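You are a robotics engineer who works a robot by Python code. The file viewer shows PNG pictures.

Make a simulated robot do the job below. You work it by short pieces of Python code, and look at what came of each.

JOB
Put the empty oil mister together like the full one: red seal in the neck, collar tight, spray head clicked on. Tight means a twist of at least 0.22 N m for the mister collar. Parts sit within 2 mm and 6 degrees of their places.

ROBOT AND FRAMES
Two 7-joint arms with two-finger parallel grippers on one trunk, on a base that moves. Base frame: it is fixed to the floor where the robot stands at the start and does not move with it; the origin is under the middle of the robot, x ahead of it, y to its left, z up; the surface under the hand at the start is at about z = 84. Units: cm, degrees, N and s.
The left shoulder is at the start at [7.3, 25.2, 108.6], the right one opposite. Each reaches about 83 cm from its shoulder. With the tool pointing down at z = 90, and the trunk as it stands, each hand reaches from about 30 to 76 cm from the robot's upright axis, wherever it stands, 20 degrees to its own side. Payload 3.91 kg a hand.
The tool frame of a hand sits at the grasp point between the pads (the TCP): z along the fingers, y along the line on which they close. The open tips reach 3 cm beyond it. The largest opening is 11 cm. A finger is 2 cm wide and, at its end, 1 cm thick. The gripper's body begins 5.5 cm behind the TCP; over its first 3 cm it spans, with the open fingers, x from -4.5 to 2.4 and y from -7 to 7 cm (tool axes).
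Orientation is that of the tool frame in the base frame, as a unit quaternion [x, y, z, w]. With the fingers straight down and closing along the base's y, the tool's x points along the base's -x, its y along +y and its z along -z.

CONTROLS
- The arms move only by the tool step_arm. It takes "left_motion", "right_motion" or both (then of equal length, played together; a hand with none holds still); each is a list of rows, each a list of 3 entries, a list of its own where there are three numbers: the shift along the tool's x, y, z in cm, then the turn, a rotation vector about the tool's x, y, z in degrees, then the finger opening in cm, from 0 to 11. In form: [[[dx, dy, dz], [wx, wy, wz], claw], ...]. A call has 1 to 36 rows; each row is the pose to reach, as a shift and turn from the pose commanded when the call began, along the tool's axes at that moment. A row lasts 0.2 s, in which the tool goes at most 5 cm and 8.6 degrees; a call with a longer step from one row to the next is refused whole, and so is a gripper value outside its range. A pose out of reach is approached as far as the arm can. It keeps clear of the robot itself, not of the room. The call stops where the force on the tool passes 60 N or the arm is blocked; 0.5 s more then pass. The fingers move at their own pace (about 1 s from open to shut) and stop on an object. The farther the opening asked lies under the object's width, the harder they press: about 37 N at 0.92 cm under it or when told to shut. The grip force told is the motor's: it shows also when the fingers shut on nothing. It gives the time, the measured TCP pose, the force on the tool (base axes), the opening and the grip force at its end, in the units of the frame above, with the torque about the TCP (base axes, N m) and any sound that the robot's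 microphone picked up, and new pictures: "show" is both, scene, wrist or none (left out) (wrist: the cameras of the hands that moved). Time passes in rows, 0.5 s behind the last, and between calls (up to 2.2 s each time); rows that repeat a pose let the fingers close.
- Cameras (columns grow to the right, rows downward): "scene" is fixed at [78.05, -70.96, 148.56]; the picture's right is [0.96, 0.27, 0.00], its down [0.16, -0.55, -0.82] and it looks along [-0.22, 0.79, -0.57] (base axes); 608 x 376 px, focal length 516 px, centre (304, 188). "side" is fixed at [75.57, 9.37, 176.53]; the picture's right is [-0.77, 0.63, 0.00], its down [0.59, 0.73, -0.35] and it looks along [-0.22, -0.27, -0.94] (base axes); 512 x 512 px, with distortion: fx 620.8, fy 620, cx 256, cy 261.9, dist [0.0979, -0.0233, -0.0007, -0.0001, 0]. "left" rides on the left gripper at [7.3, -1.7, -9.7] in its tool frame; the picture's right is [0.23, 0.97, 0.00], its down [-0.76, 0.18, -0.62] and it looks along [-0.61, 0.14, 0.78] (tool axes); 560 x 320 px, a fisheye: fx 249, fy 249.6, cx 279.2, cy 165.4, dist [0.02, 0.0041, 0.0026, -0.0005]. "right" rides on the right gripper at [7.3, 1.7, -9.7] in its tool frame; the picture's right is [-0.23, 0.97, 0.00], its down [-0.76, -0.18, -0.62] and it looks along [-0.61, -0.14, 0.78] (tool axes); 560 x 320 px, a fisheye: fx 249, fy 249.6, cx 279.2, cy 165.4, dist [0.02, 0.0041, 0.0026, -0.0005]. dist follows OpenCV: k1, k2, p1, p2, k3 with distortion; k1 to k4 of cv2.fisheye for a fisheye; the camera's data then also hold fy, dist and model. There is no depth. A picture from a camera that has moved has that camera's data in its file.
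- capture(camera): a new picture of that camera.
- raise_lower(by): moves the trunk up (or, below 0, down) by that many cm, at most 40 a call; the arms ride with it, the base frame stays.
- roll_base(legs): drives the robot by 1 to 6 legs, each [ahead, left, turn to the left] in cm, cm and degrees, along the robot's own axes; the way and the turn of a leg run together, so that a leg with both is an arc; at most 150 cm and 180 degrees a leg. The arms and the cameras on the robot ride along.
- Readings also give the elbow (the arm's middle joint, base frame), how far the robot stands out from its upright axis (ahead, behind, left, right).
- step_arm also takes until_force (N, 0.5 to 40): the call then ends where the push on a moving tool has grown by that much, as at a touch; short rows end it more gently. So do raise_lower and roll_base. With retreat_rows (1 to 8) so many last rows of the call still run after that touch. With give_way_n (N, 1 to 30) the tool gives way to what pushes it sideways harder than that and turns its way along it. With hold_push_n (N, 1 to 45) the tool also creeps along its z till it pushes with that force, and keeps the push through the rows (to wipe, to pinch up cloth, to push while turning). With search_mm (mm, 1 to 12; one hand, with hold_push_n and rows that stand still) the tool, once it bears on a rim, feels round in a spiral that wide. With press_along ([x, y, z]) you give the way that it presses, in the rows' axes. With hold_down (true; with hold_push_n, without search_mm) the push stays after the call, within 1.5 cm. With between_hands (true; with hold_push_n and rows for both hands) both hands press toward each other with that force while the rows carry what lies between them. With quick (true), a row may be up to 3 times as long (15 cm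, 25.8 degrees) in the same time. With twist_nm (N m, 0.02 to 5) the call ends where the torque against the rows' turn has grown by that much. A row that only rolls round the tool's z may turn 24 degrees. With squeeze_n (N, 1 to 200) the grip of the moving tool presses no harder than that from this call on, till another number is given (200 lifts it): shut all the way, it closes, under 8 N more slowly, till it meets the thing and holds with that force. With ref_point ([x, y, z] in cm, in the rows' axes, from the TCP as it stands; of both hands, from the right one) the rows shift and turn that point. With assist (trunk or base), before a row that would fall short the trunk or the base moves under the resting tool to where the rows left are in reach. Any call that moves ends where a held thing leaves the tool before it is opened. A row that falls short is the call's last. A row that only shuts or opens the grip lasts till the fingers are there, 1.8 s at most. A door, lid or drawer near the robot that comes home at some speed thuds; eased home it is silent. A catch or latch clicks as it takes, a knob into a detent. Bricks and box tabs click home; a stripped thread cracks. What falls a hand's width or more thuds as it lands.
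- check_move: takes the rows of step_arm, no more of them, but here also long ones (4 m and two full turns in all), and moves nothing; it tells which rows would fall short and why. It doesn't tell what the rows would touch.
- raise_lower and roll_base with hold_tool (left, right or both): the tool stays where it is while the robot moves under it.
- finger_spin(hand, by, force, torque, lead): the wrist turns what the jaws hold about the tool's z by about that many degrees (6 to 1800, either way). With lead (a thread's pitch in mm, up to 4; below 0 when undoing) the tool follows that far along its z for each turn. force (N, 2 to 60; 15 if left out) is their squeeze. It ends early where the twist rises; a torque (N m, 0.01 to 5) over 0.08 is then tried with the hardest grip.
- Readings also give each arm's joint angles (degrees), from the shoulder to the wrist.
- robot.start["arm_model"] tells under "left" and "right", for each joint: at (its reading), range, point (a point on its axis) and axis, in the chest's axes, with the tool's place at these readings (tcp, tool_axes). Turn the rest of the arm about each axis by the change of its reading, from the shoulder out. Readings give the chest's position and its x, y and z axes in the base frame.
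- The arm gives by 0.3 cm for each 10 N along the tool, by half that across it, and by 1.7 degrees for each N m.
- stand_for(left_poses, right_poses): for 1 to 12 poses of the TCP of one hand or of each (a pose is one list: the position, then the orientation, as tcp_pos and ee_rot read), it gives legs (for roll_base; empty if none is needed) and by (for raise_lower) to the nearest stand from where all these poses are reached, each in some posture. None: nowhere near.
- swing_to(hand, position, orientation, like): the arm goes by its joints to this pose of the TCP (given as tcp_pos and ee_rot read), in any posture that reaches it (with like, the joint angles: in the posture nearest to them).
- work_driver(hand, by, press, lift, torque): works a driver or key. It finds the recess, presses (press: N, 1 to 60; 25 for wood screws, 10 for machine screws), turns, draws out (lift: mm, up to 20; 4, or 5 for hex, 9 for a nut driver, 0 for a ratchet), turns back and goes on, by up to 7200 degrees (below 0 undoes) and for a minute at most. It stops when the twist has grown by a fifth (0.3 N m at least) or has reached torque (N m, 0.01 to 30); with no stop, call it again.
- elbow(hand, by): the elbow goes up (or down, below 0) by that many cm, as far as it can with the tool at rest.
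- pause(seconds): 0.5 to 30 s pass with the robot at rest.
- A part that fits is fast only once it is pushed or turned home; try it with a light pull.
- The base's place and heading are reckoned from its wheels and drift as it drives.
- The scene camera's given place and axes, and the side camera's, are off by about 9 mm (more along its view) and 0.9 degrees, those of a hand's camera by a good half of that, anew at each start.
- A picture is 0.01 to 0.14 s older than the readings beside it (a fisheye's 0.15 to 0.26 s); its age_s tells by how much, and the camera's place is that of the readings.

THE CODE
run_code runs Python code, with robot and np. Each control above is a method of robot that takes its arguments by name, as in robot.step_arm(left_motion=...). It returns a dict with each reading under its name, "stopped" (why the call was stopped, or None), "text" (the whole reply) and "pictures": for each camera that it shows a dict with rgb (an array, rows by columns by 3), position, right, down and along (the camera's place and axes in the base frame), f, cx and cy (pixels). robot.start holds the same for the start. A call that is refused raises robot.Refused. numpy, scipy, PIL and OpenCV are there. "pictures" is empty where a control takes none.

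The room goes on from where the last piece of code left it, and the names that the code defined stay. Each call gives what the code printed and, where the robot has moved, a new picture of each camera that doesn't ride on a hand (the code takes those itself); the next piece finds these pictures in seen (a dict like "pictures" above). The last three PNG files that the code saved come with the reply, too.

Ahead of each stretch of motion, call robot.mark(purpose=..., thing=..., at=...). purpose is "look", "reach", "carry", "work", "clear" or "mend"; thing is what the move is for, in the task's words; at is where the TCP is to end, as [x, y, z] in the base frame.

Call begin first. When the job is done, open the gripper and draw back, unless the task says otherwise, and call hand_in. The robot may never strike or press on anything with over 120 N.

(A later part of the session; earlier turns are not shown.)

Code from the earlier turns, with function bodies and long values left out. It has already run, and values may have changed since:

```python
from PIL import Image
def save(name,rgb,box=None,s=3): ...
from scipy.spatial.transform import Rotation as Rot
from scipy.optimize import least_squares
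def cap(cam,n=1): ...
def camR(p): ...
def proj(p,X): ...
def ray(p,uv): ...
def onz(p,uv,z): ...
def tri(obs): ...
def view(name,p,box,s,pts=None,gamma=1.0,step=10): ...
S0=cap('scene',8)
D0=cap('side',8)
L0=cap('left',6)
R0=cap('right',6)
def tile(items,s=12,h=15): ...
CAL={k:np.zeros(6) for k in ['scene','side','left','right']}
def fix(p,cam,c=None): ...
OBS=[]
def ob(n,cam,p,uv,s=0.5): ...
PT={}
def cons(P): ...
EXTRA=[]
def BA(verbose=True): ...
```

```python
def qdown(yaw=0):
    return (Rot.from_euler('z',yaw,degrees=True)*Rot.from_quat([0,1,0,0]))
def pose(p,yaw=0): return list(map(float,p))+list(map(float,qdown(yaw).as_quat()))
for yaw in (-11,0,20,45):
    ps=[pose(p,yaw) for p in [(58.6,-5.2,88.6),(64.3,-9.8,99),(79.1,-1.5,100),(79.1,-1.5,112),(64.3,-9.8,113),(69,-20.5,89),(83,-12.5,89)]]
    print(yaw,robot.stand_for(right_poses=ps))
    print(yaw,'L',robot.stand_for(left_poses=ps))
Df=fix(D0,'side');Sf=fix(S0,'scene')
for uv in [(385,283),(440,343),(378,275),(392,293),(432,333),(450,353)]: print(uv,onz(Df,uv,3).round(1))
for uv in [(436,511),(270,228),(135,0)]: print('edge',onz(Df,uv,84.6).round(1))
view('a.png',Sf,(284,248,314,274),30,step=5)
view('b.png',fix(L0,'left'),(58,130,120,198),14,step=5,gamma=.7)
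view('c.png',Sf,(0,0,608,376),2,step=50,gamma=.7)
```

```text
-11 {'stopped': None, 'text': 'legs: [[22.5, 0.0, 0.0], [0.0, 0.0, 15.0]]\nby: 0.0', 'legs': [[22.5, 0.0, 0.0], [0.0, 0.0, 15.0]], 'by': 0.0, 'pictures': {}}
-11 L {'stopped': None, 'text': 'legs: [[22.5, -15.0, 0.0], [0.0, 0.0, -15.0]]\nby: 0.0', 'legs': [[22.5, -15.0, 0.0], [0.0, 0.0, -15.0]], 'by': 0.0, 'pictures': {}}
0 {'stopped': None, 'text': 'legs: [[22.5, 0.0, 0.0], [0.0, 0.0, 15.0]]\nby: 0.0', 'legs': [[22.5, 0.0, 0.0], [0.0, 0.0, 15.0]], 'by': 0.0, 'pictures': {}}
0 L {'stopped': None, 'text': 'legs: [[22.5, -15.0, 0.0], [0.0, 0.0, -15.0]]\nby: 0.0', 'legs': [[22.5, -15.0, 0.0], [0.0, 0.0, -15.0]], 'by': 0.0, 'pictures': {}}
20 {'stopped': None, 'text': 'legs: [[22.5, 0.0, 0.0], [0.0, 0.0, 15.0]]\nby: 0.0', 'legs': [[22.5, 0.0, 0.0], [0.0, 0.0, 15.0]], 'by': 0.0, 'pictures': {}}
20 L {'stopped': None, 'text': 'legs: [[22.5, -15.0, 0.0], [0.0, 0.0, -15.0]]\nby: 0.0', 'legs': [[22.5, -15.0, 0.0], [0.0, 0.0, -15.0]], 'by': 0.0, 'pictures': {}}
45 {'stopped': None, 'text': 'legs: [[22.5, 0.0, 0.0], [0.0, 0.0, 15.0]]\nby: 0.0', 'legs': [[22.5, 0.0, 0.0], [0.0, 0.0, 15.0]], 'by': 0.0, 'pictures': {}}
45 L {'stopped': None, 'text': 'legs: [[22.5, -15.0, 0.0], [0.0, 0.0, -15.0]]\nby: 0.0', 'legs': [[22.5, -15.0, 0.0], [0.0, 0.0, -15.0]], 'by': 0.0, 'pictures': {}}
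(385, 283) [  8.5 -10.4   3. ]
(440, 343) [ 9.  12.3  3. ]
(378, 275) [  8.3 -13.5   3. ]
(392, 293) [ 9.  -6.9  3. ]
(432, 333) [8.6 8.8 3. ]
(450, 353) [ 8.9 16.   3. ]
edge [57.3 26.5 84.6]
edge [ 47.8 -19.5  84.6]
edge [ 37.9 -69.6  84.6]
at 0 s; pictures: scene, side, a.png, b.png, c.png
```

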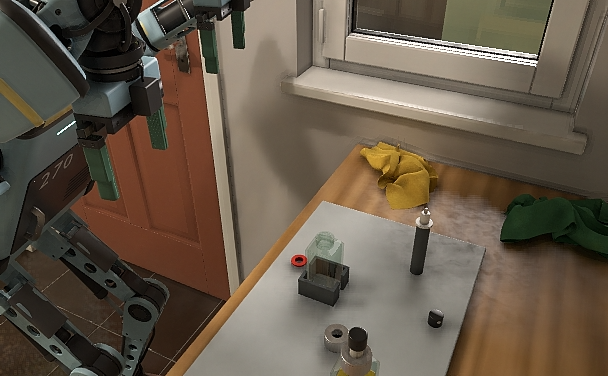

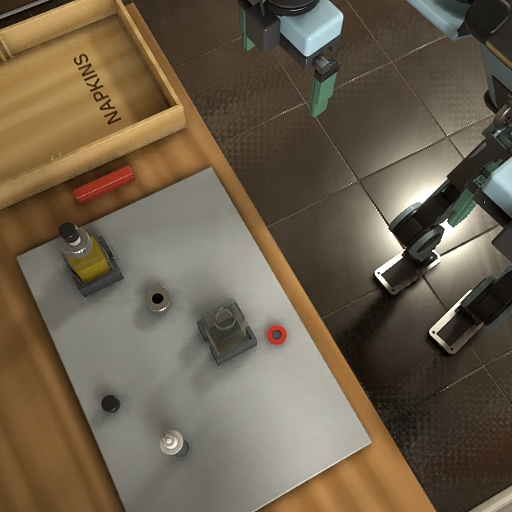

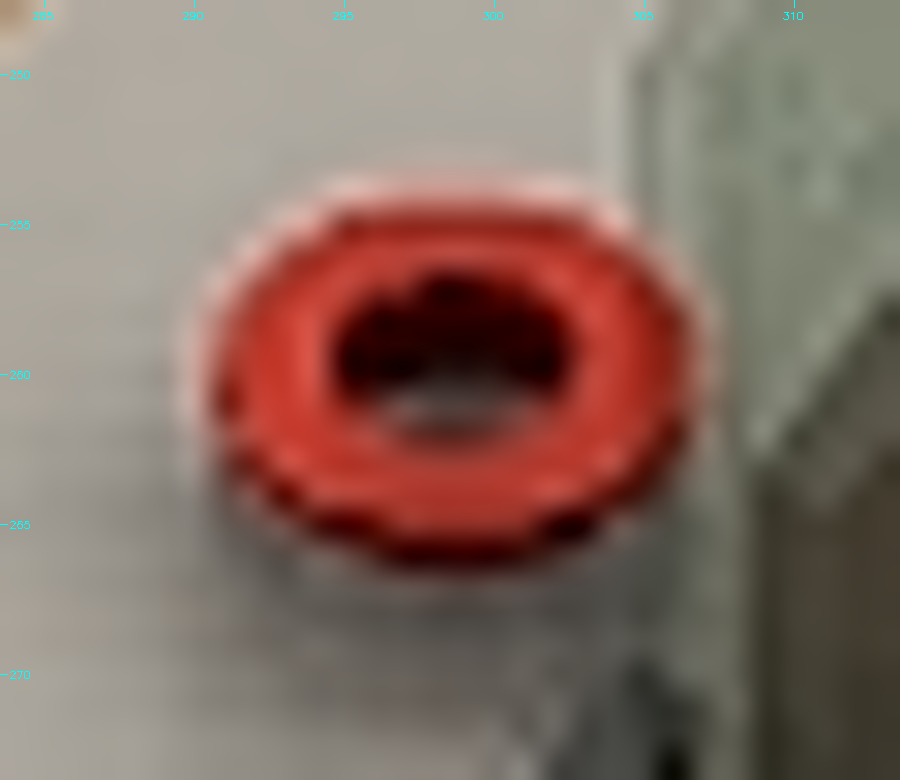

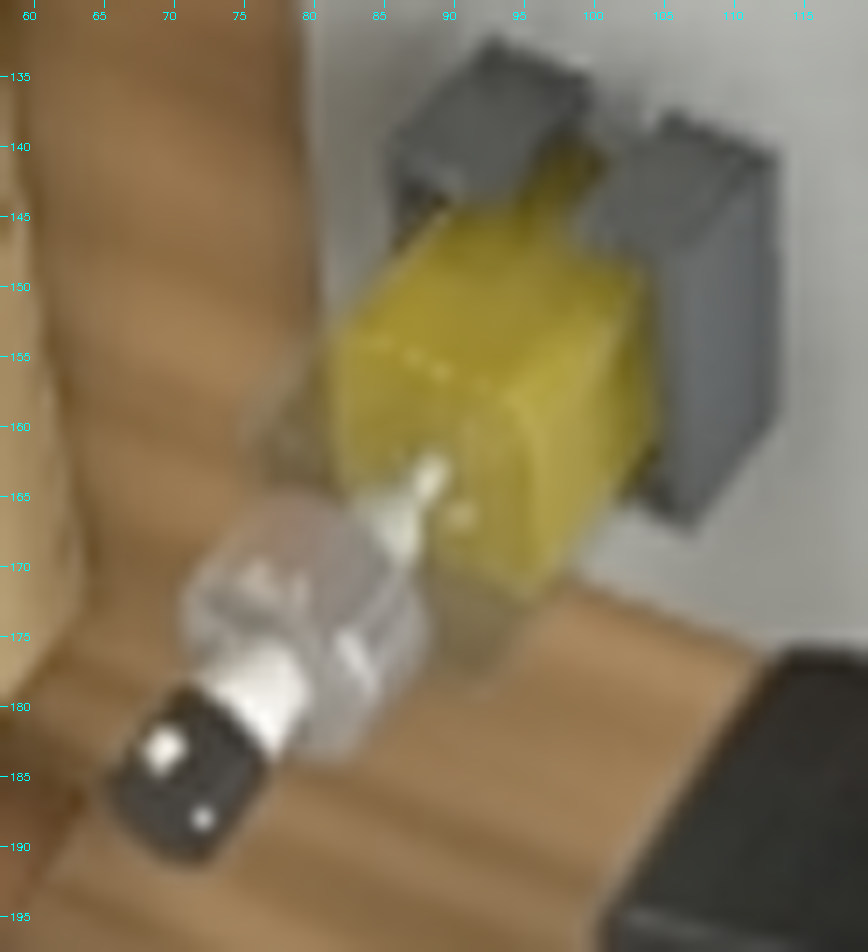

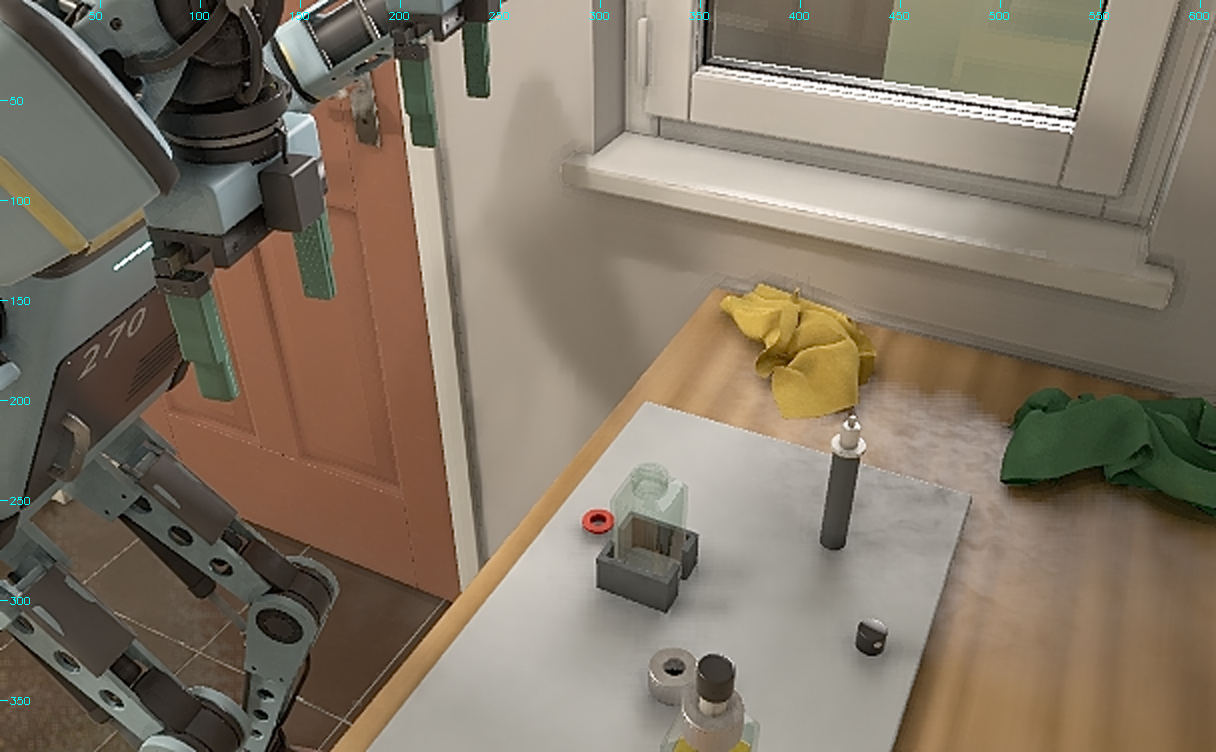

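```python
for uv in [(359,143),(600,198),(480,170)]: print('tab',onz(Sf,uv,84.6).round(1))
for uv in [(228,299),(100,252)]: print('floor',onz(Sf,uv,0).round(1))
def ony(p,uv,y):
    d=ray(p,uv);o=np.array(p['position']);return o+d*(y-o[1])/d[1]
print('knee',ony(Sf,(168,295),12).round(1),ony(Sf,(130,360),-12).round(1),'chest',ony(Sf,(93,150),0).round(1))
AM=robot.start['arm_model']
def fk(h,q,full=False):
    m=AM[h];Rm=np.eye(3);t=np.zeros(3);pts=[]
    for i in range(7):
        a=np.array(m['axis'][i]);a/=np.linalg.norm(a);p=np.array(m['point'][i])
        Ri=Rot.from_rotvec(a*np.radians(q[i]-m['at'][i])).as_matrix()
        pts.append(Rm@p+t)
        t=Rm@(p-Ri@p)+t;Rm=Rm@Ri
    T=Rm@np.array(m['tcp'])+t;A=Rm@np.array(m['tool_axes']).T
    return (T,A,pts) if full else (T,A)
st=robot.start
CH=np.array(st['chest position']);CA=np.array(st['chest axes']).T
T,A=fk('right',st['right_joint angles']);print(CH+CA@T,(CA@A).round(2))
def ik(h,p,Rt,base,q0):
    Rb=Rot.from_euler('z',base[2],degrees=True).as_matrix();ch=np.array([base[0],base[1],0])+Rb@CH;ca=Rb@CA
    lo,hi=np.array(AM[h]['range']).T
    def r(q):
        T,A=fk(h,q);return np.r_[(ch+ca@T-p),30*Rot.from_matrix((ca@A)@Rt.as_matrix().T).as_rotvec(),.002*(q-q0)]
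    s=least_squares(r,np.clip(q0,lo+1,hi-1),bounds=(lo,hi));return s.x.round(0),np.linalg.norm(s.fun[:6]).round(2)
for base in [(15,0,0),(18,0,0),(20,0,0),(22,0,0),(20,0,8)]:
    print(base)
    for p in [(58.6,-5.2,88.6),(64.3,-9.8,99),(79.1,-1.5,100),(79.1,-1.5,111),(69,-20.5,89),(83,-12.5,89)]:
        print('  ',p,*ik('right',np.array(p),qdown(0),base,np.array(st['right_joint angles'])), *ik('left',np.array(p),qdown(0),base,np.array(st['left_joint angles'])))
```

```text
tab [60.7 42.4 84.6]
tab [115.   32.6  84.6]
tab [90.2 37.4 84.6]
floor [11.4 56.7  0. ]
floor [-52.7  67.3   0. ]
knee [17.4 12.  48.7] [ 21.6 -12.   53.7] chest [16.4  0.  99.5]
[ 43.49239507 -24.42998102 117.26860314] [[-1. -0. -0.]
 [-0.  1. -0.]
 [ 0. -0. -1.]]
(15, 0, 0)
   (58.6, -5.2, 88.6) [123.  23. -95. 111.  91. -86.  87.] 0.0 [122.   6. -93.  96.  91. -87.  90.] 0.0
   (64.3, -9.8, 99) [134.  28. -90. 100. 102. -93.  73.] 0.0 [132.  -5. -88.  72. 100. -94.  77.] 0.0
   (79.1, -1.5, 100) [133.  -4. -95.  39. 102. -96.  43.] 0.0 [132. -11. -92.  28.  98. -98.  40.] 0.01
   (79.1, -1.5, 111) [ 142.  -16.  -94.   11.  104. -107.   28.] 0.68 [ 141.  -19.  -88.   11.   99. -107.   31.] 1.69
   (69, -20.5, 89) [124.  40. -96.  97.  92. -86.  57.] 0.0 [120. -23. -90.  43.  89. -87.  66.] 3.11
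   (83, -12.5, 89) [123.   8. -98.  42.  97. -86.  33.] 0.0 [120. -23. -90.  18.  89. -83.  41.] 6.14
(18, 0, 0)
   (58.6, -5.2, 88.6) [123.  24. -94. 117.  90. -86.  93.] 0.0 [121.   6. -92. 102.  90. -88.  96.] 0.0
   (64.3, -9.8, 99) [134.  30. -90. 107. 103. -93.  78.] 0.0 [132.  -3. -87.  79. 101. -94.  83.] 0.0
   (79.1, -1.5, 100) [133.   3. -94.  55. 102. -95.  52.] 0.0 [132.  -3. -90.  48.  98. -97.  52.] 0.0
   (79.1, -1.5, 111) [ 143.   -4.  -91.   38.  106. -105.   44.] 0.0 [ 142.  -12.  -88.   26.  102. -107.   41.] 0.01
   (69, -20.5, 89) [124.  43. -96. 105.  92. -86.  61.] 0.0 [120. -23. -90.  47.  89. -88.  70.] 1.93
   (83, -12.5, 89) [124.  15. -97.  57.  96. -86.  42.] 0.0 [120. -23. -90.  21.  89. -85.  44.] 4.11
(20, 0, 0)
   (58.6, -5.2, 88.6) [123.  24. -94. 120.  90. -86.  96.] 0.0 [121.   6. -92. 105.  90. -88. 100.] 0.0
   (64.3, -9.8, 99) [135.  31. -90. 111. 104. -93.  81.] 0.0 [132.  -3. -87.  84. 101. -94.  87.] 0.0
   (79.1, -1.5, 100) [134.   6. -93.  63. 102. -95.  57.] 0.0 [132.   0. -89.  57.  99. -97.  57.] 0.0
   (79.1, -1.5, 111) [ 143.    1.  -90.   49.  107. -105.   51.] 0.0 [ 142.   -6.  -86.   41.  103. -107.   50.] 0.0
   (69, -20.5, 89) [125.  45. -96. 109.  91. -86.  64.] 0.0 [120. -23. -90.  50.  89. -88.  73.] 1.25
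   (83, -12.5, 89) [124.  18. -97.  66.  95. -86.  47.] 0.0 [120. -23. -90.  23.  89. -87.  46.] 2.79
(22, 0, 0)
   (58.6, -5.2, 88.6) [123.  24. -94. 124.  90. -86. 100.] 0.0 [121.   5. -92. 109.  90. -88. 103.] 0.0
   (64.3, -9.8, 99) [135.  32. -89. 115. 105. -92.  84.] 0.0 [132.  -2. -86.  88. 102. -94.  91.] 0.0
   (79.1, -1.5, 100) [134.   8. -92.  69. 102. -94.  61.] 0.0 [132.   3. -88.  64.  99. -97.  62.] 0.0
   (79.1, -1.5, 111) [ 143.    4.  -89.   57.  108. -104.   56.] 0.0 [ 141.   -2.  -84.   51.  104. -106.   56.] 0.0
   (69, -20.5, 89) [125.  47. -96. 114.  91. -86.  67.] 0.0 [120. -23. -90.  54.  89. -89.  77.] 0.66
   (83, -12.5, 89) [124.  21. -97.  73.  95. -86.  51.] 0.0 [120. -23. -90.  25.  89. -88.  48.] 1.52
(20, 0, 8)
   (58.6, -5.2, 88.6) [123.  34. -94. 128.  89. -87. 102.] 0.0 [122.  -4. -93.  97.  91. -87.  93.] 0.0
   (64.3, -9.8, 99) [135.  42. -90. 119. 104. -93.  86.] 0.0 [133. -13. -87.  74. 102. -93.  80.] 0.0
   (79.1, -1.5, 100) [134.  20. -93.  76. 101. -95.  64.] 0.0 [132. -16. -90.  37. 100. -97.  46.] 0.0
   (79.1, -1.5, 111) [ 143.   15.  -89.   64.  107. -105.   60.] 0.0 [ 144.  -23.  -90.   19.  106. -106.   37.] 1.08
   (69, -20.5, 89) [126.  58. -97. 118.  91. -86.  67.] 0.0 [120. -23. -90.  59.  88. -84.  74.] 5.73
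   (83, -12.5, 89) [124.  33. -97.  78.  94. -86.  53.] 0.0 [120. -23. -90.  35.  89. -83.  50.] 6.7
at 0 s; pictures: none, as the robot has not moved
```

```python
base=(20,-12,-11)
for p,y in [((58.6,-5.2,88.6),20),((64.3,-9.8,99),20),((79.1,-1.5,100),0),((79.1,-1.5,111),0),((64.3,-9.8,111),0),((69,-20.5,89),-11),((83,-12.5,89),50),((64.3,-9.8,103),-70)]:
    q,e=ik('left',np.array(p),qdown(y),base,np.array(st['left_joint angles']))
    Rb=Rot.from_euler('z',base[2],degrees=True).as_matrix()
    print(p,y,q,e,(np.array([20,-12,0])+Rb@(CH+CA@fk('left',q,True)[2][3])).round(0))
view('a.png',Sf,(55,45,200,210),7,gamma=.7)
view('b.png',Df,(225,0,360,125),8,gamma=.7)
def tool2w(r,h,X): return np.array(r[h+'_tcp_pos'])+Rot.from_quat(r[h+'_ee_rot']).apply(X)
for X in [(0,5.5,3),(0,-5.5,3),(-4.5,0,-5.5),(-4.5,0,-8.5),(-4.5,-2,-8.5),(-4.5,2,-8.5),(0,-7,-5.5)]:
    print(X,proj(Sf,tool2w(st,'right',X)).round(1),proj(Df,tool2w(st,'right',X)).round(1))
```

```text
(58.6, -5.2, 88.6) 20 [118.  41. -89. 133.  88. -91. 123.] 0.0 [ 62.  25. 107.]
(64.3, -9.8, 99) 20 [131.  32. -85. 115. 102. -96. 114.] 0.0 [ 64.  21. 114.]
(79.1, -1.5, 100) 0 [ 130.   38.  -86.   89.   97. -100.   63.] 0.0 [ 63.  24. 113.]
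(79.1, -1.5, 111) 0 [ 139.   33.  -82.   79.  102. -111.   60.] 0.0 [ 62.  21. 118.]
(64.3, -9.8, 111) 0 [ 141.   29.  -77.  104.  114. -107.   92.] 0.0 [ 63.  19. 120.]
(69, -20.5, 89) -11 [122.  14. -92.  92.  91. -88.  78.] 0.0 [ 65.  10. 109.]
(83, -12.5, 89) 50 [122.  19. -93.  69.  92. -88. 111.] 0.0 [ 65.  13. 109.]
(64.3, -9.8, 103) -70 [ 129.   31.  -75.  112.  104. -105.   25.] 0.0 [ 64.  20. 114.]
(0, 5.5, 3) [[159.8 150.9]] [[308.7 107.7]]
(0, -5.5, 3) [[113.6 196.8]] [[248.7  46.7]]
(-4.5, 0, -5.5) [[159.7 115.2]] [[248.4  47.9]]
(-4.5, 0, -8.5) [[155.4  90.7]] [[248.3  27.2]]
(-4.5, -2, -8.5) [[146.1  98.1]] [[235.5  14.3]]
(-4.5, 2, -8.5) [[164.1  83.8]] [[261.2  40.2]]
(0, -7, -5.5) [[ 88.5 139. ]] [[239.5 -16.6]]
at 0 s; pictures: a.png, b.png
```

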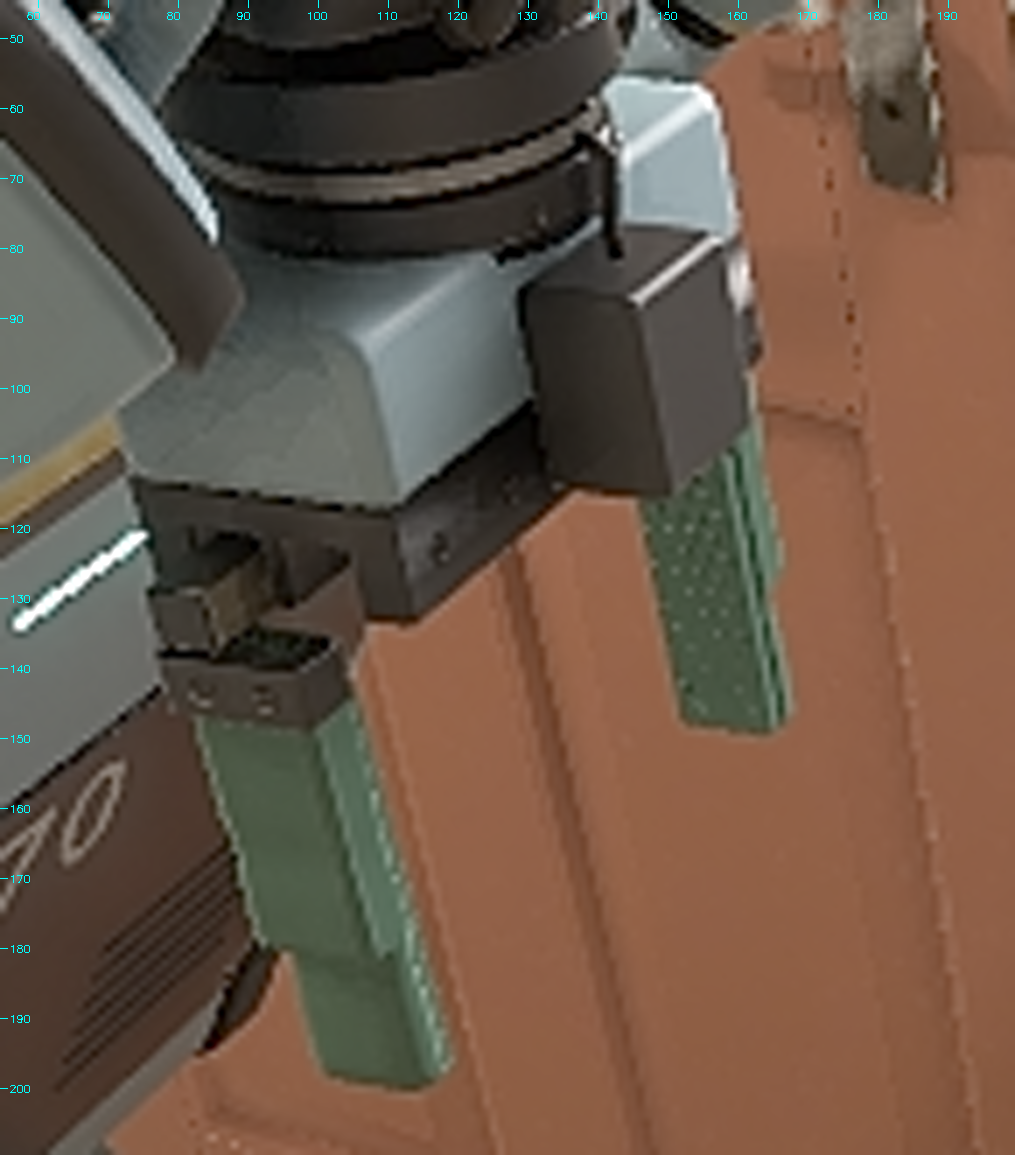

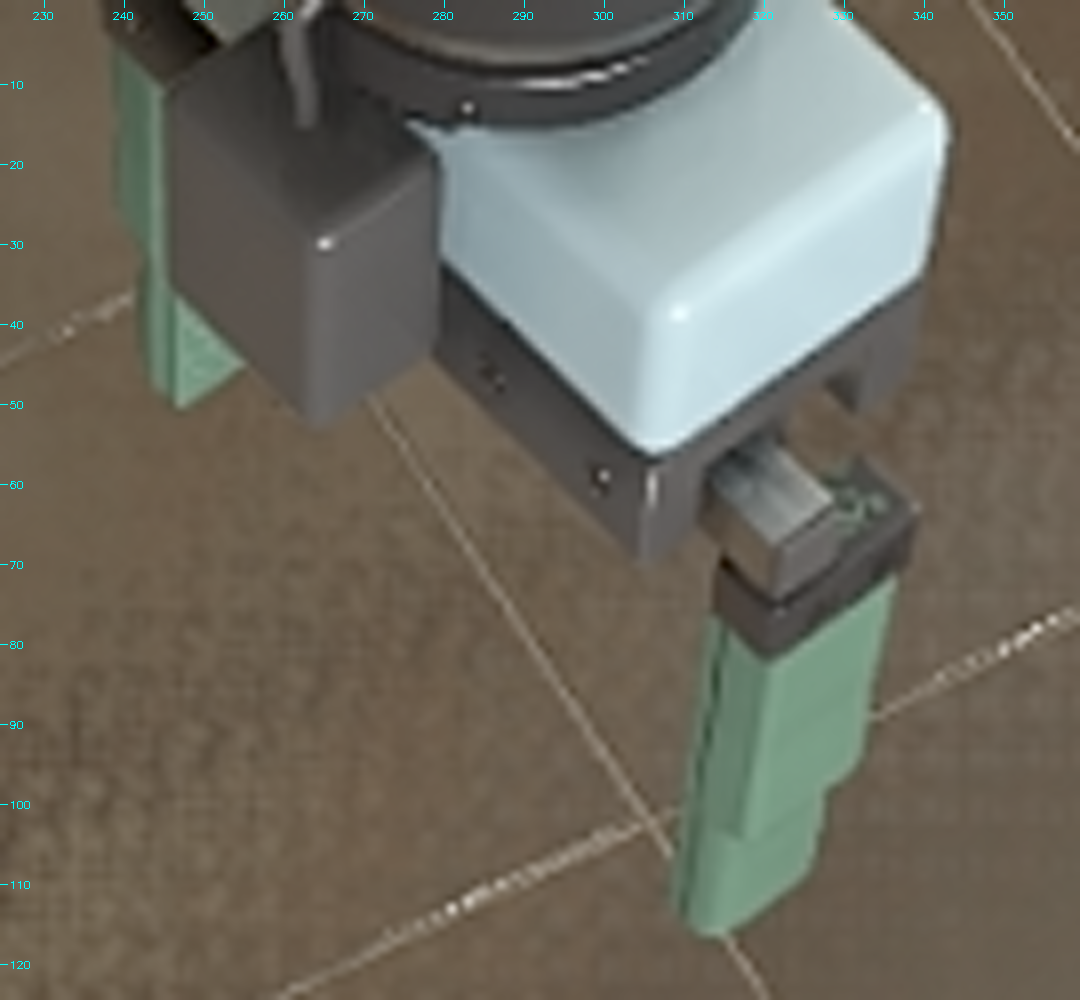

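```python
robot.mark(purpose="reach",thing="red seal",at=[63.4,-12.4,119.9])
r=robot.roll_base(legs=[[21.4,-10.1,-11]])
print(r['text'])
r1=r
L1=cap('left',6);R1=cap('right',6);S1=cap('scene',6);D1=cap('side',6)
view('a.png',L1,(0,0,560,320),2.4,step=50)
view('b.png',R1,(0,0,560,320),2.4,step=50)
```

```text
time: 2.3
left_tcp_pos: [63.77, -11.93, 119.96]
left_ee_rot: [0.092, 0.996, -0.001, 0.0]
left_wrist_force: [-0.1, -0.7, 0.7]
left_moment: [0.0, -0.01, 0.0]
left_width: 11.02
left_grasp_force: 0.0
left_joint angles: [148.7, 20.7, -72.3, 90.0, 119.0, -115.2, 80.3]
left_elbow: [61.75, 15.14, 124.69]
right_tcp_pos: [58.81, -43.99, 117.23]
right_ee_rot: [0.093, 0.996, 0.0, -0.001]
right_wrist_force: [-0.8, -0.2, 0.8]
right_moment: [0.01, -0.04, -0.01]
right_width: 11.01
right_grasp_force: 0.0
right_joint angles: [151.7, 46.6, -81.3, 100.7, 119.1, -115.2, 62.4]
right_elbow: [39.62, -63.71, 121.89]
trunk travel left (down, up): [-35.0, 16.4]
robot x, y, heading: [20.47, -11.9, -10.7]
stands out: [48.4, 30.7, 41.5, 54.4]
chest position: [26.07, -12.8, 109.6]
chest axes: [[0.8448, -0.1594, -0.5108], [0.1853, 0.9827, -0.0002], [0.502, -0.0945, 0.8597]]
at 2 s; pictures: scene, side, a.png, b.png
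```

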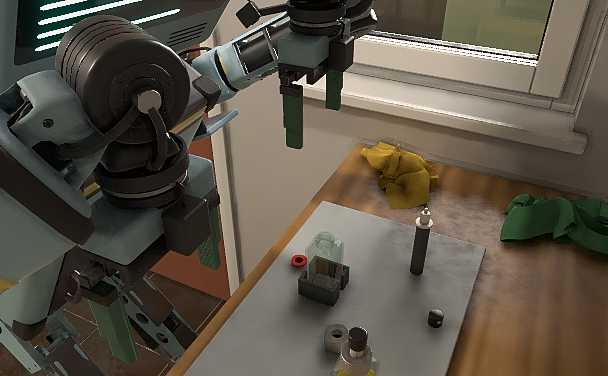

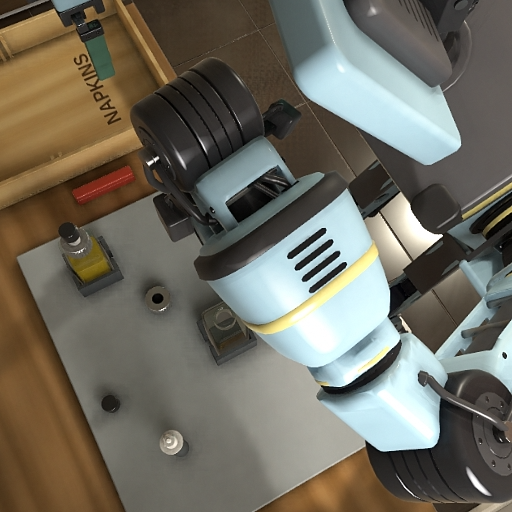

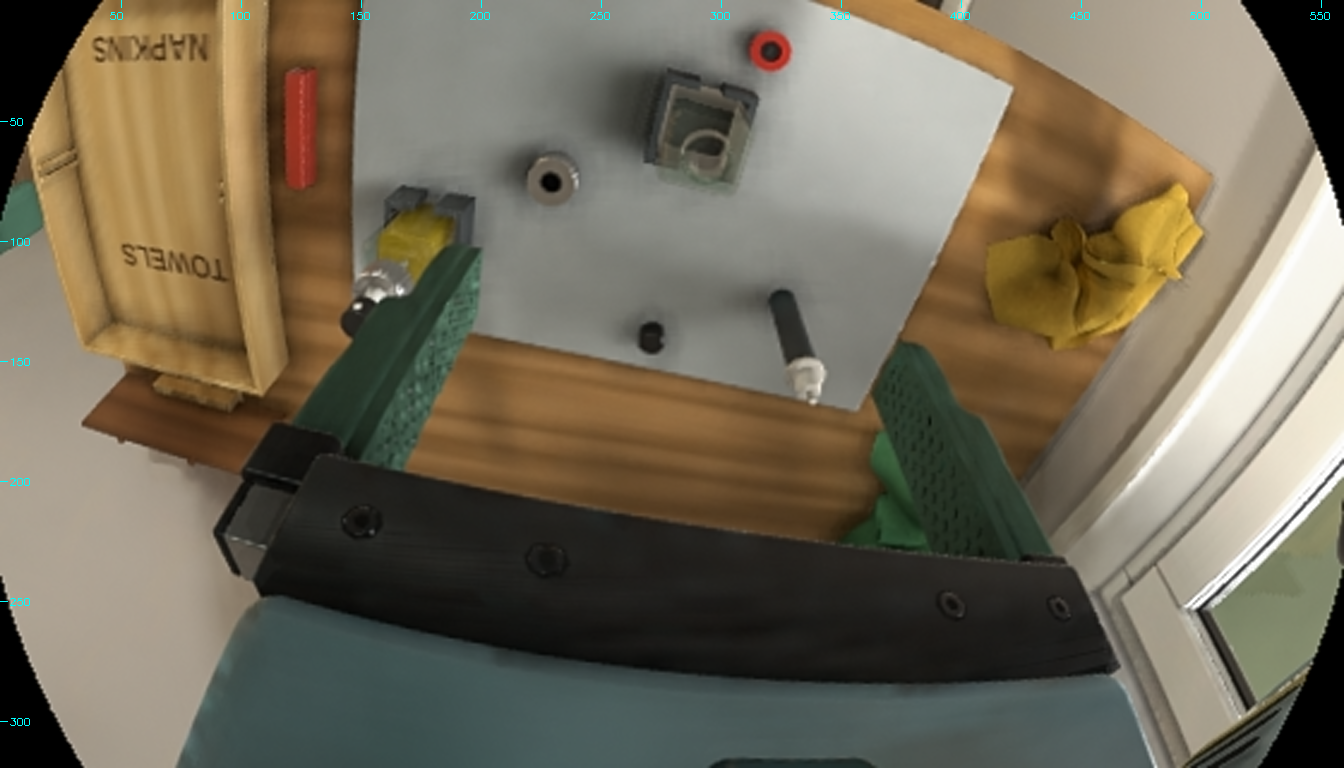

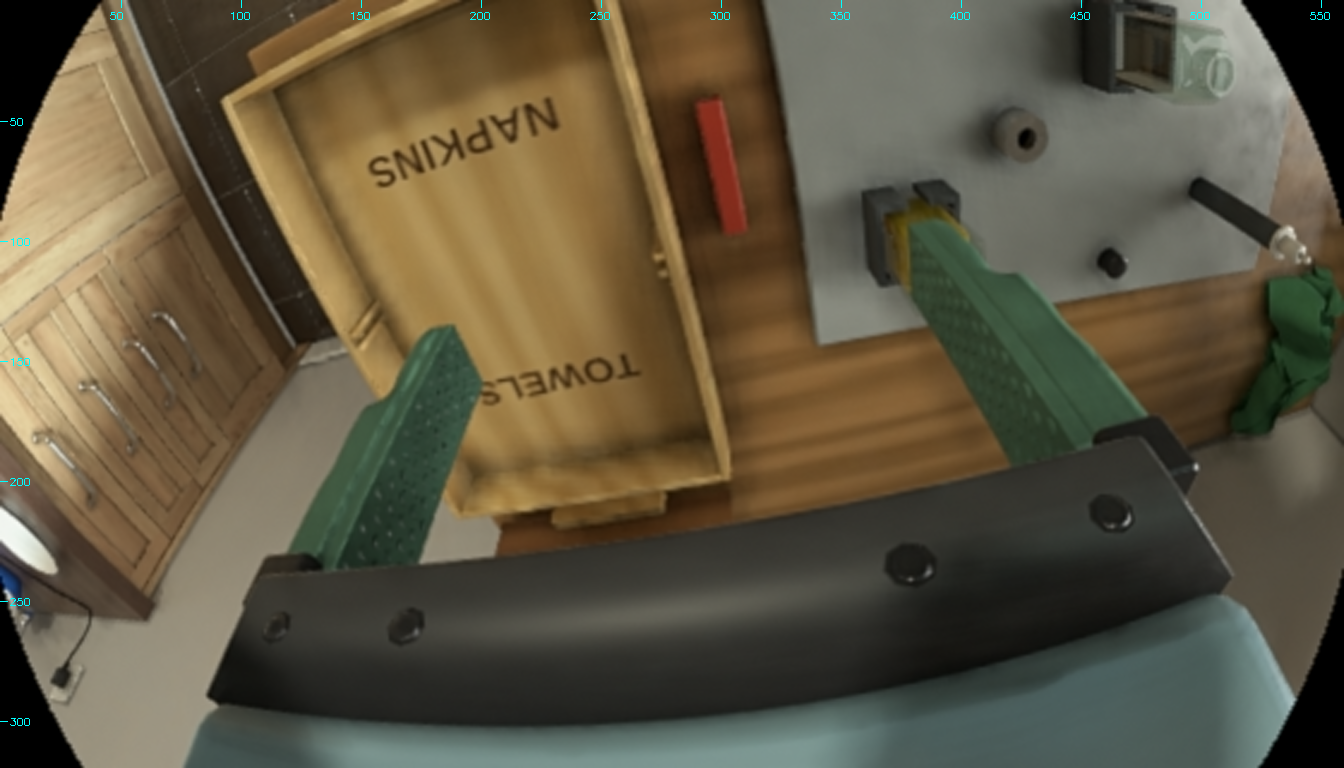

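```python
Lf=fix(L1,'left');Rf=fix(R1,'right')
pp=proj(Lf,[PT[n] for n in PT]);print({n:p.round(1).tolist() for n,p in zip(PT,pp)})
view('a.png',Lf,(210,5,340,95),10,pp,gamma=.8)
view('b.png',Lf,(255,110,385,180),10,pp,gamma=.8)
pp=proj(Rf,[PT[n] for n in PT])
view('c.png',Rf,(405,0,555,125),8,pp,gamma=.8)
```

```text
{'collar': [231.2, 72.5], 'flange': [338.5, 153.6], 'fullhead': [149.3, 131.4], 'h1': [279.9, 24.8], 'h2': [271.2, 58.9], 'h2t': [270.6, 63.6], 'h3t': [307.5, 73.1], 'h4t': [318.2, 37.3], 'head': [273.6, 140.6], 'mA': [156.4, -37.1], 'mB': [425.0, 32.4], 'mC': [149.8, 126.7], 'mE': [359.9, 169.3], 'neck': [297.3, 61.3], 'seal': [323.5, 17.2], 'standfoot': [328.5, 122.5], 'stem': [341.7, 163.5]}
at 2 s; pictures: a.png, b.png, c.png
```

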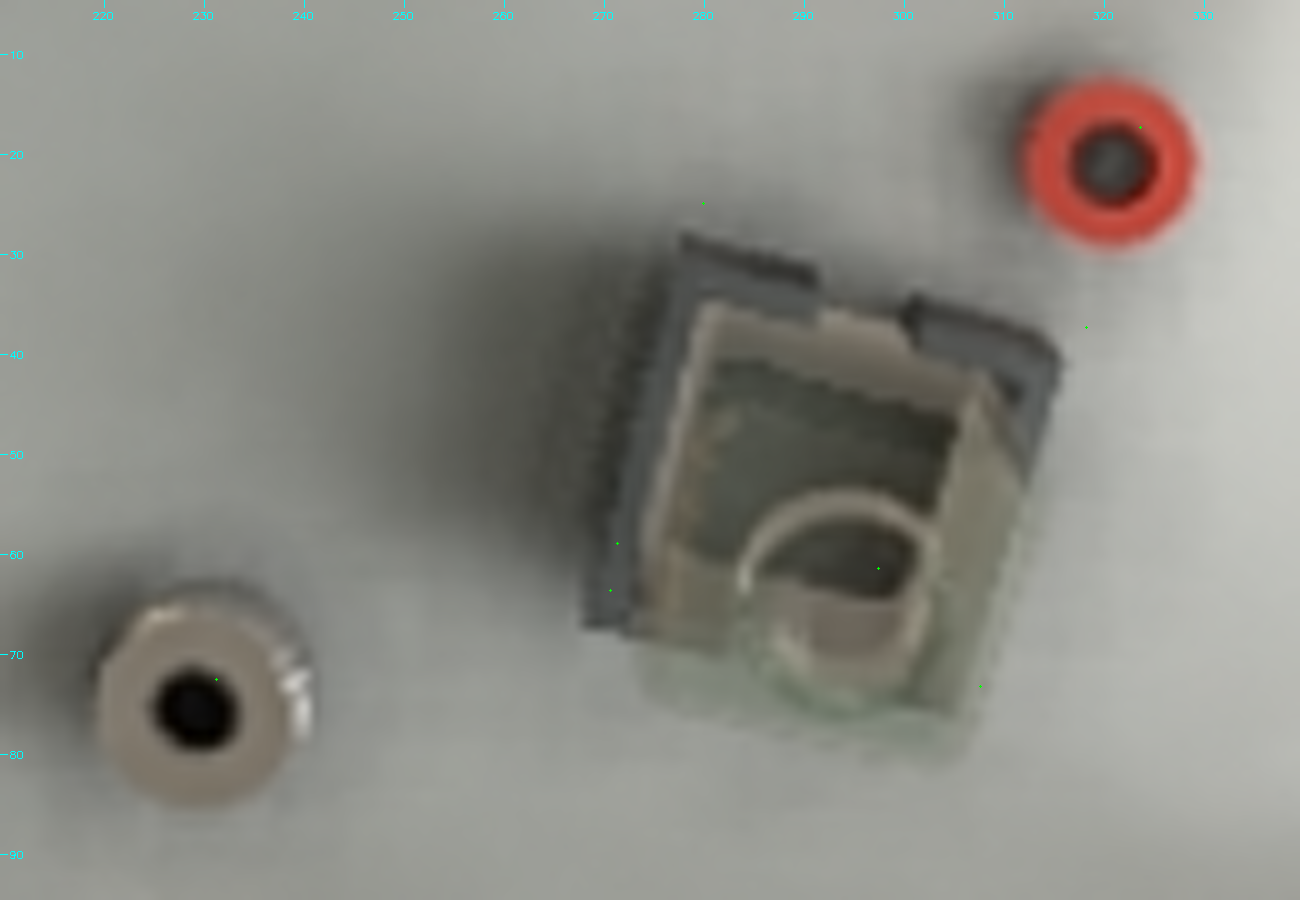

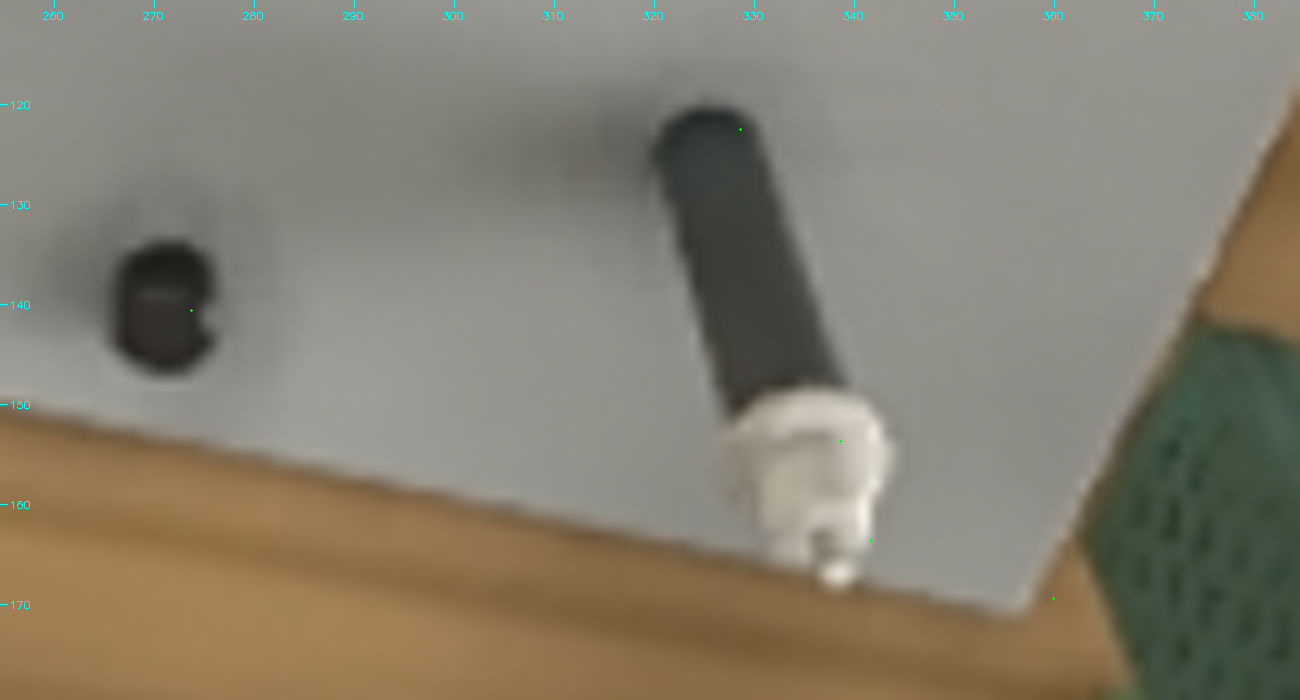

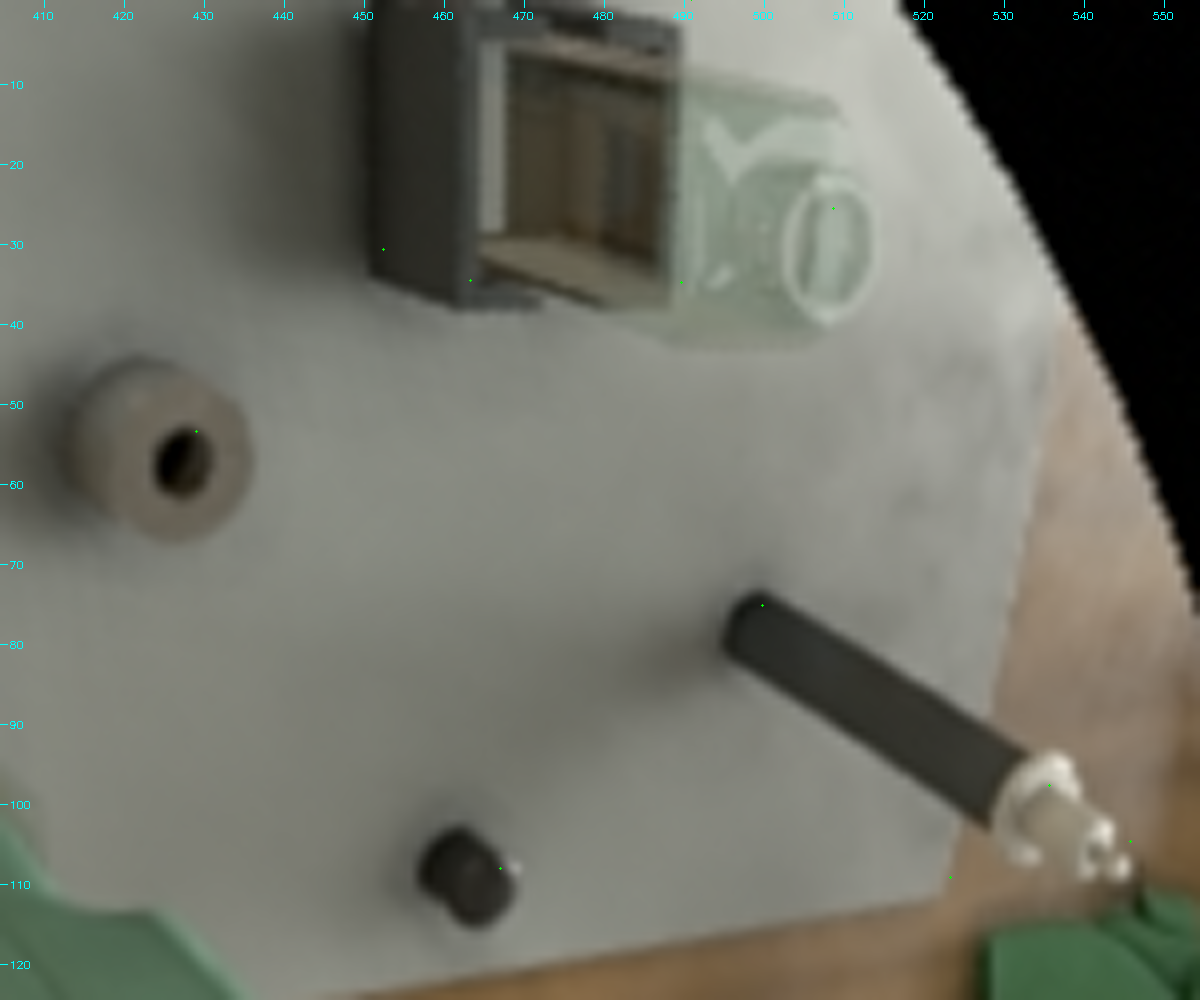

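```python
def tips(r,h,w=None):
    w=r[h+'_width'] if w is None else w
    return np.array([tool2w(r,h,(x,s*(w/2+t),3)) for s in(-1,1) for t in (0,1) for x in(1,-1)])
S1f=fix(S1,'scene')
print(proj(Lf,tips(r1,'left')).round(1));print(proj(S1f,tips(r1,'left')).round(1));print(proj(S1f,tips(r1,'right')).round(1))
a=view(None,Lf,(170,90,220,140),12,proj(Lf,tips(r1,'left')),gamma=.7,step=5);b=view(None,Lf,(355,130,405,180),12,proj(Lf,tips(r1,'left')),gamma=.7,step=5)
Image.fromarray(np.hstack([a,b])).save('a.png')
view('b.png',S1f,(275,85,350,160),13,proj(S1f,tips(r1,'left')),gamma=.7,step=5)
a=view(None,S1f,(100,330,146,376),12,proj(S1f,tips(r1,'right')),gamma=.6,step=5);b=view(None,S1f,(190,235,236,281),12,proj(S1f,tips(r1,'right')),gamma=.6,step=5)
c=view(None,Lf,(400,15,446,61),12,step=5);d=view(None,Rf,(320,120,366,166),12,step=5)
Image.fromarray(np.vstack([np.hstack([a,b]),np.hstack([c,d])])).save('c.png')
```

```text
[[194.9 103.9]
 [193.3 132.5]
 [179.1 101.3]
 [178.5 129.8]
 [368.9 140.9]
 [356.8 164.7]
 [381.7 144.2]
 [369.2 167.4]]
[[294.1 144.8]
 [308.4 148.3]
 [290.4 148.4]
 [304.9 151.9]
 [329.6 110.1]
 [342.7 112.9]
 [332.4 107.3]
 [345.4 110. ]]
[[124.  354.2]
 [143.2 363.4]
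 [115.2 363.6]
 [134.6 373.1]
 [203.3 269.9]
 [220.5 276.3]
 [209.3 263.5]
 [226.3 269.8]]
at 2 s; pictures: a.png, b.png, c.png
```

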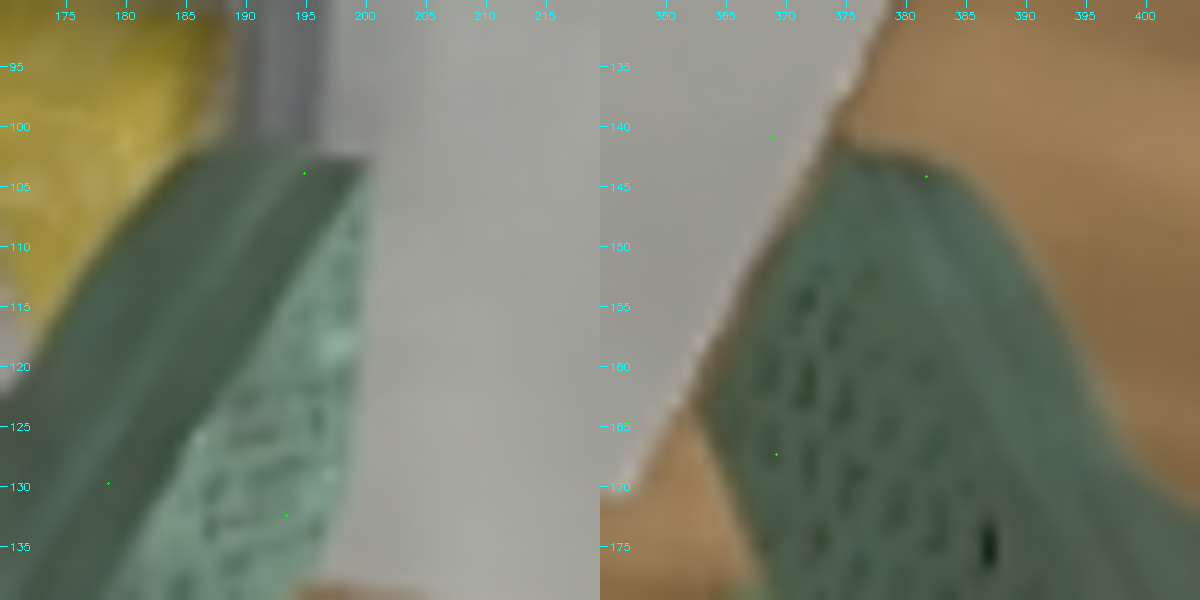

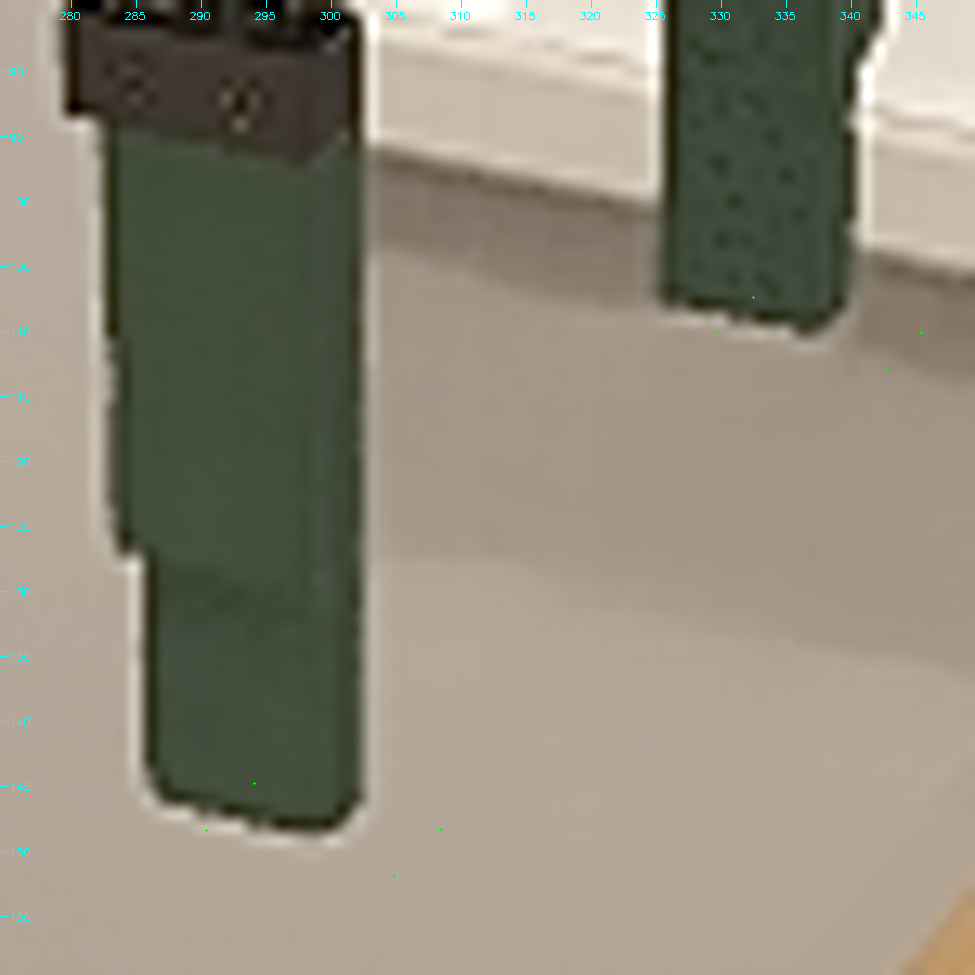

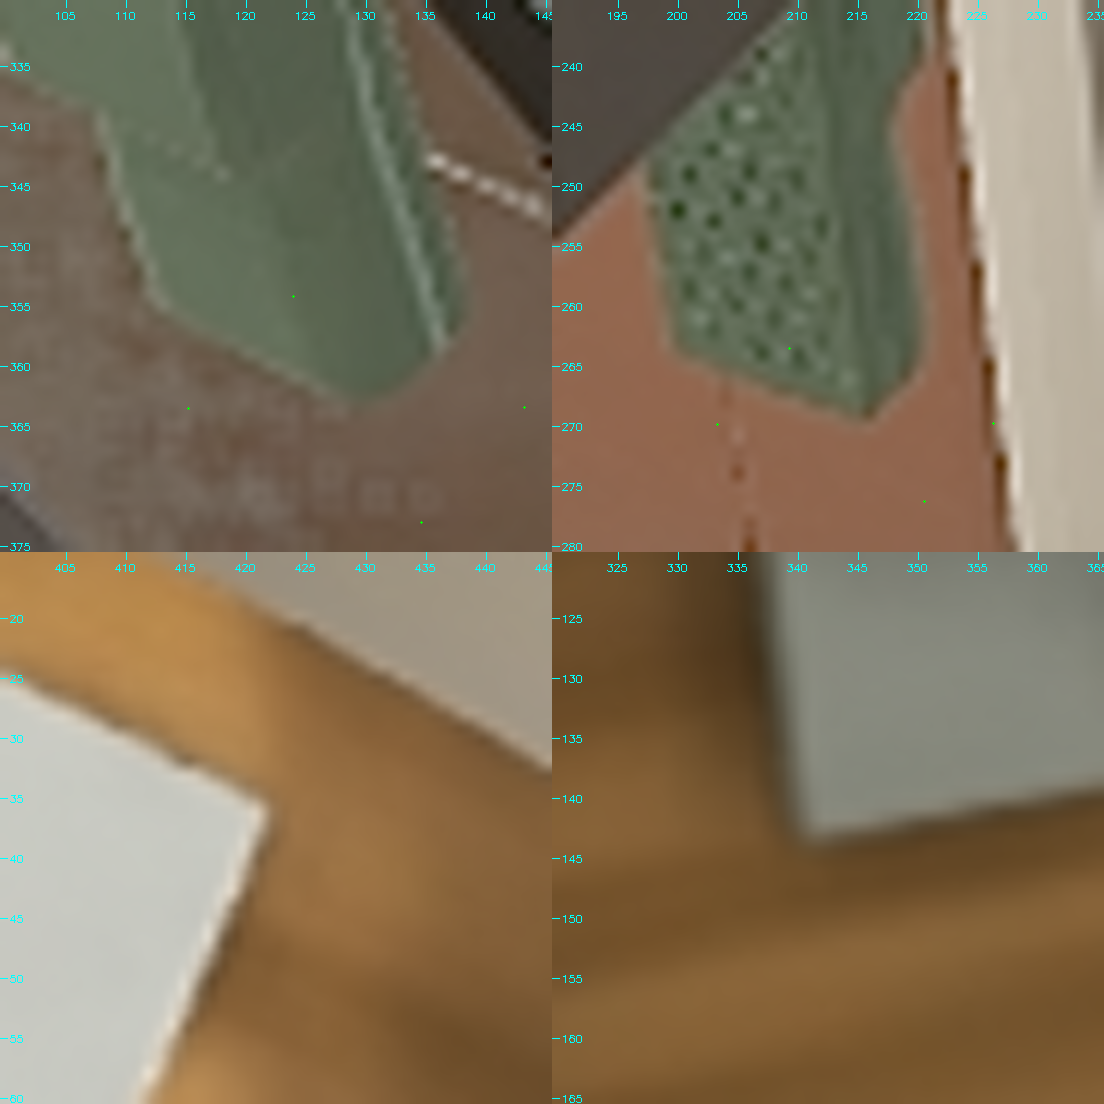

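```python
for p,r,h in [(L0,st,'left'),(L1,r1,'left'),(R0,st,'right'),(R1,r1,'right')]:
    Rt=Rot.from_quat(r[h+'_ee_rot'])
    print(h,Rt.inv().apply(np.array(p['position'])-r[h+'_tcp_pos']).round(2),Rt.inv().apply(camR(p)).round(4).tolist())
print(robot.capture(camera='left')['pictures']['left']['position'],L1['position'],r1['left_ee_rot'])
```

```text
left [ 7.2  -1.84 -9.78] [[0.2285, 0.9735, 0.0013], [-0.7605, 0.1794, -0.6241], [-0.6078, 0.1416, 0.7814]]
left [ 7.32 -1.86 -9.71] [[0.2257, 0.9742, 0.0003], [-0.7612, 0.1765, -0.6241], [-0.608, 0.1406, 0.7814]]
right [ 7.4   1.83 -9.72] [[-0.2259, 0.9741, -0.0007], [-0.7618, -0.1771, -0.6231], [-0.6071, -0.1403, 0.7821]]
right [ 7.46  1.65 -9.84] [[-0.2281, 0.9736, -0.0015], [-0.7593, -0.1788, -0.6257], [-0.6095, -0.1416, 0.7801]]
[ 56.23 -12.4  129.67] [ 56.23 -12.4  129.67] [0.092, 0.996, -0.001, 0.0]
at 2 s; pictures: none, as the robot has not moved
```

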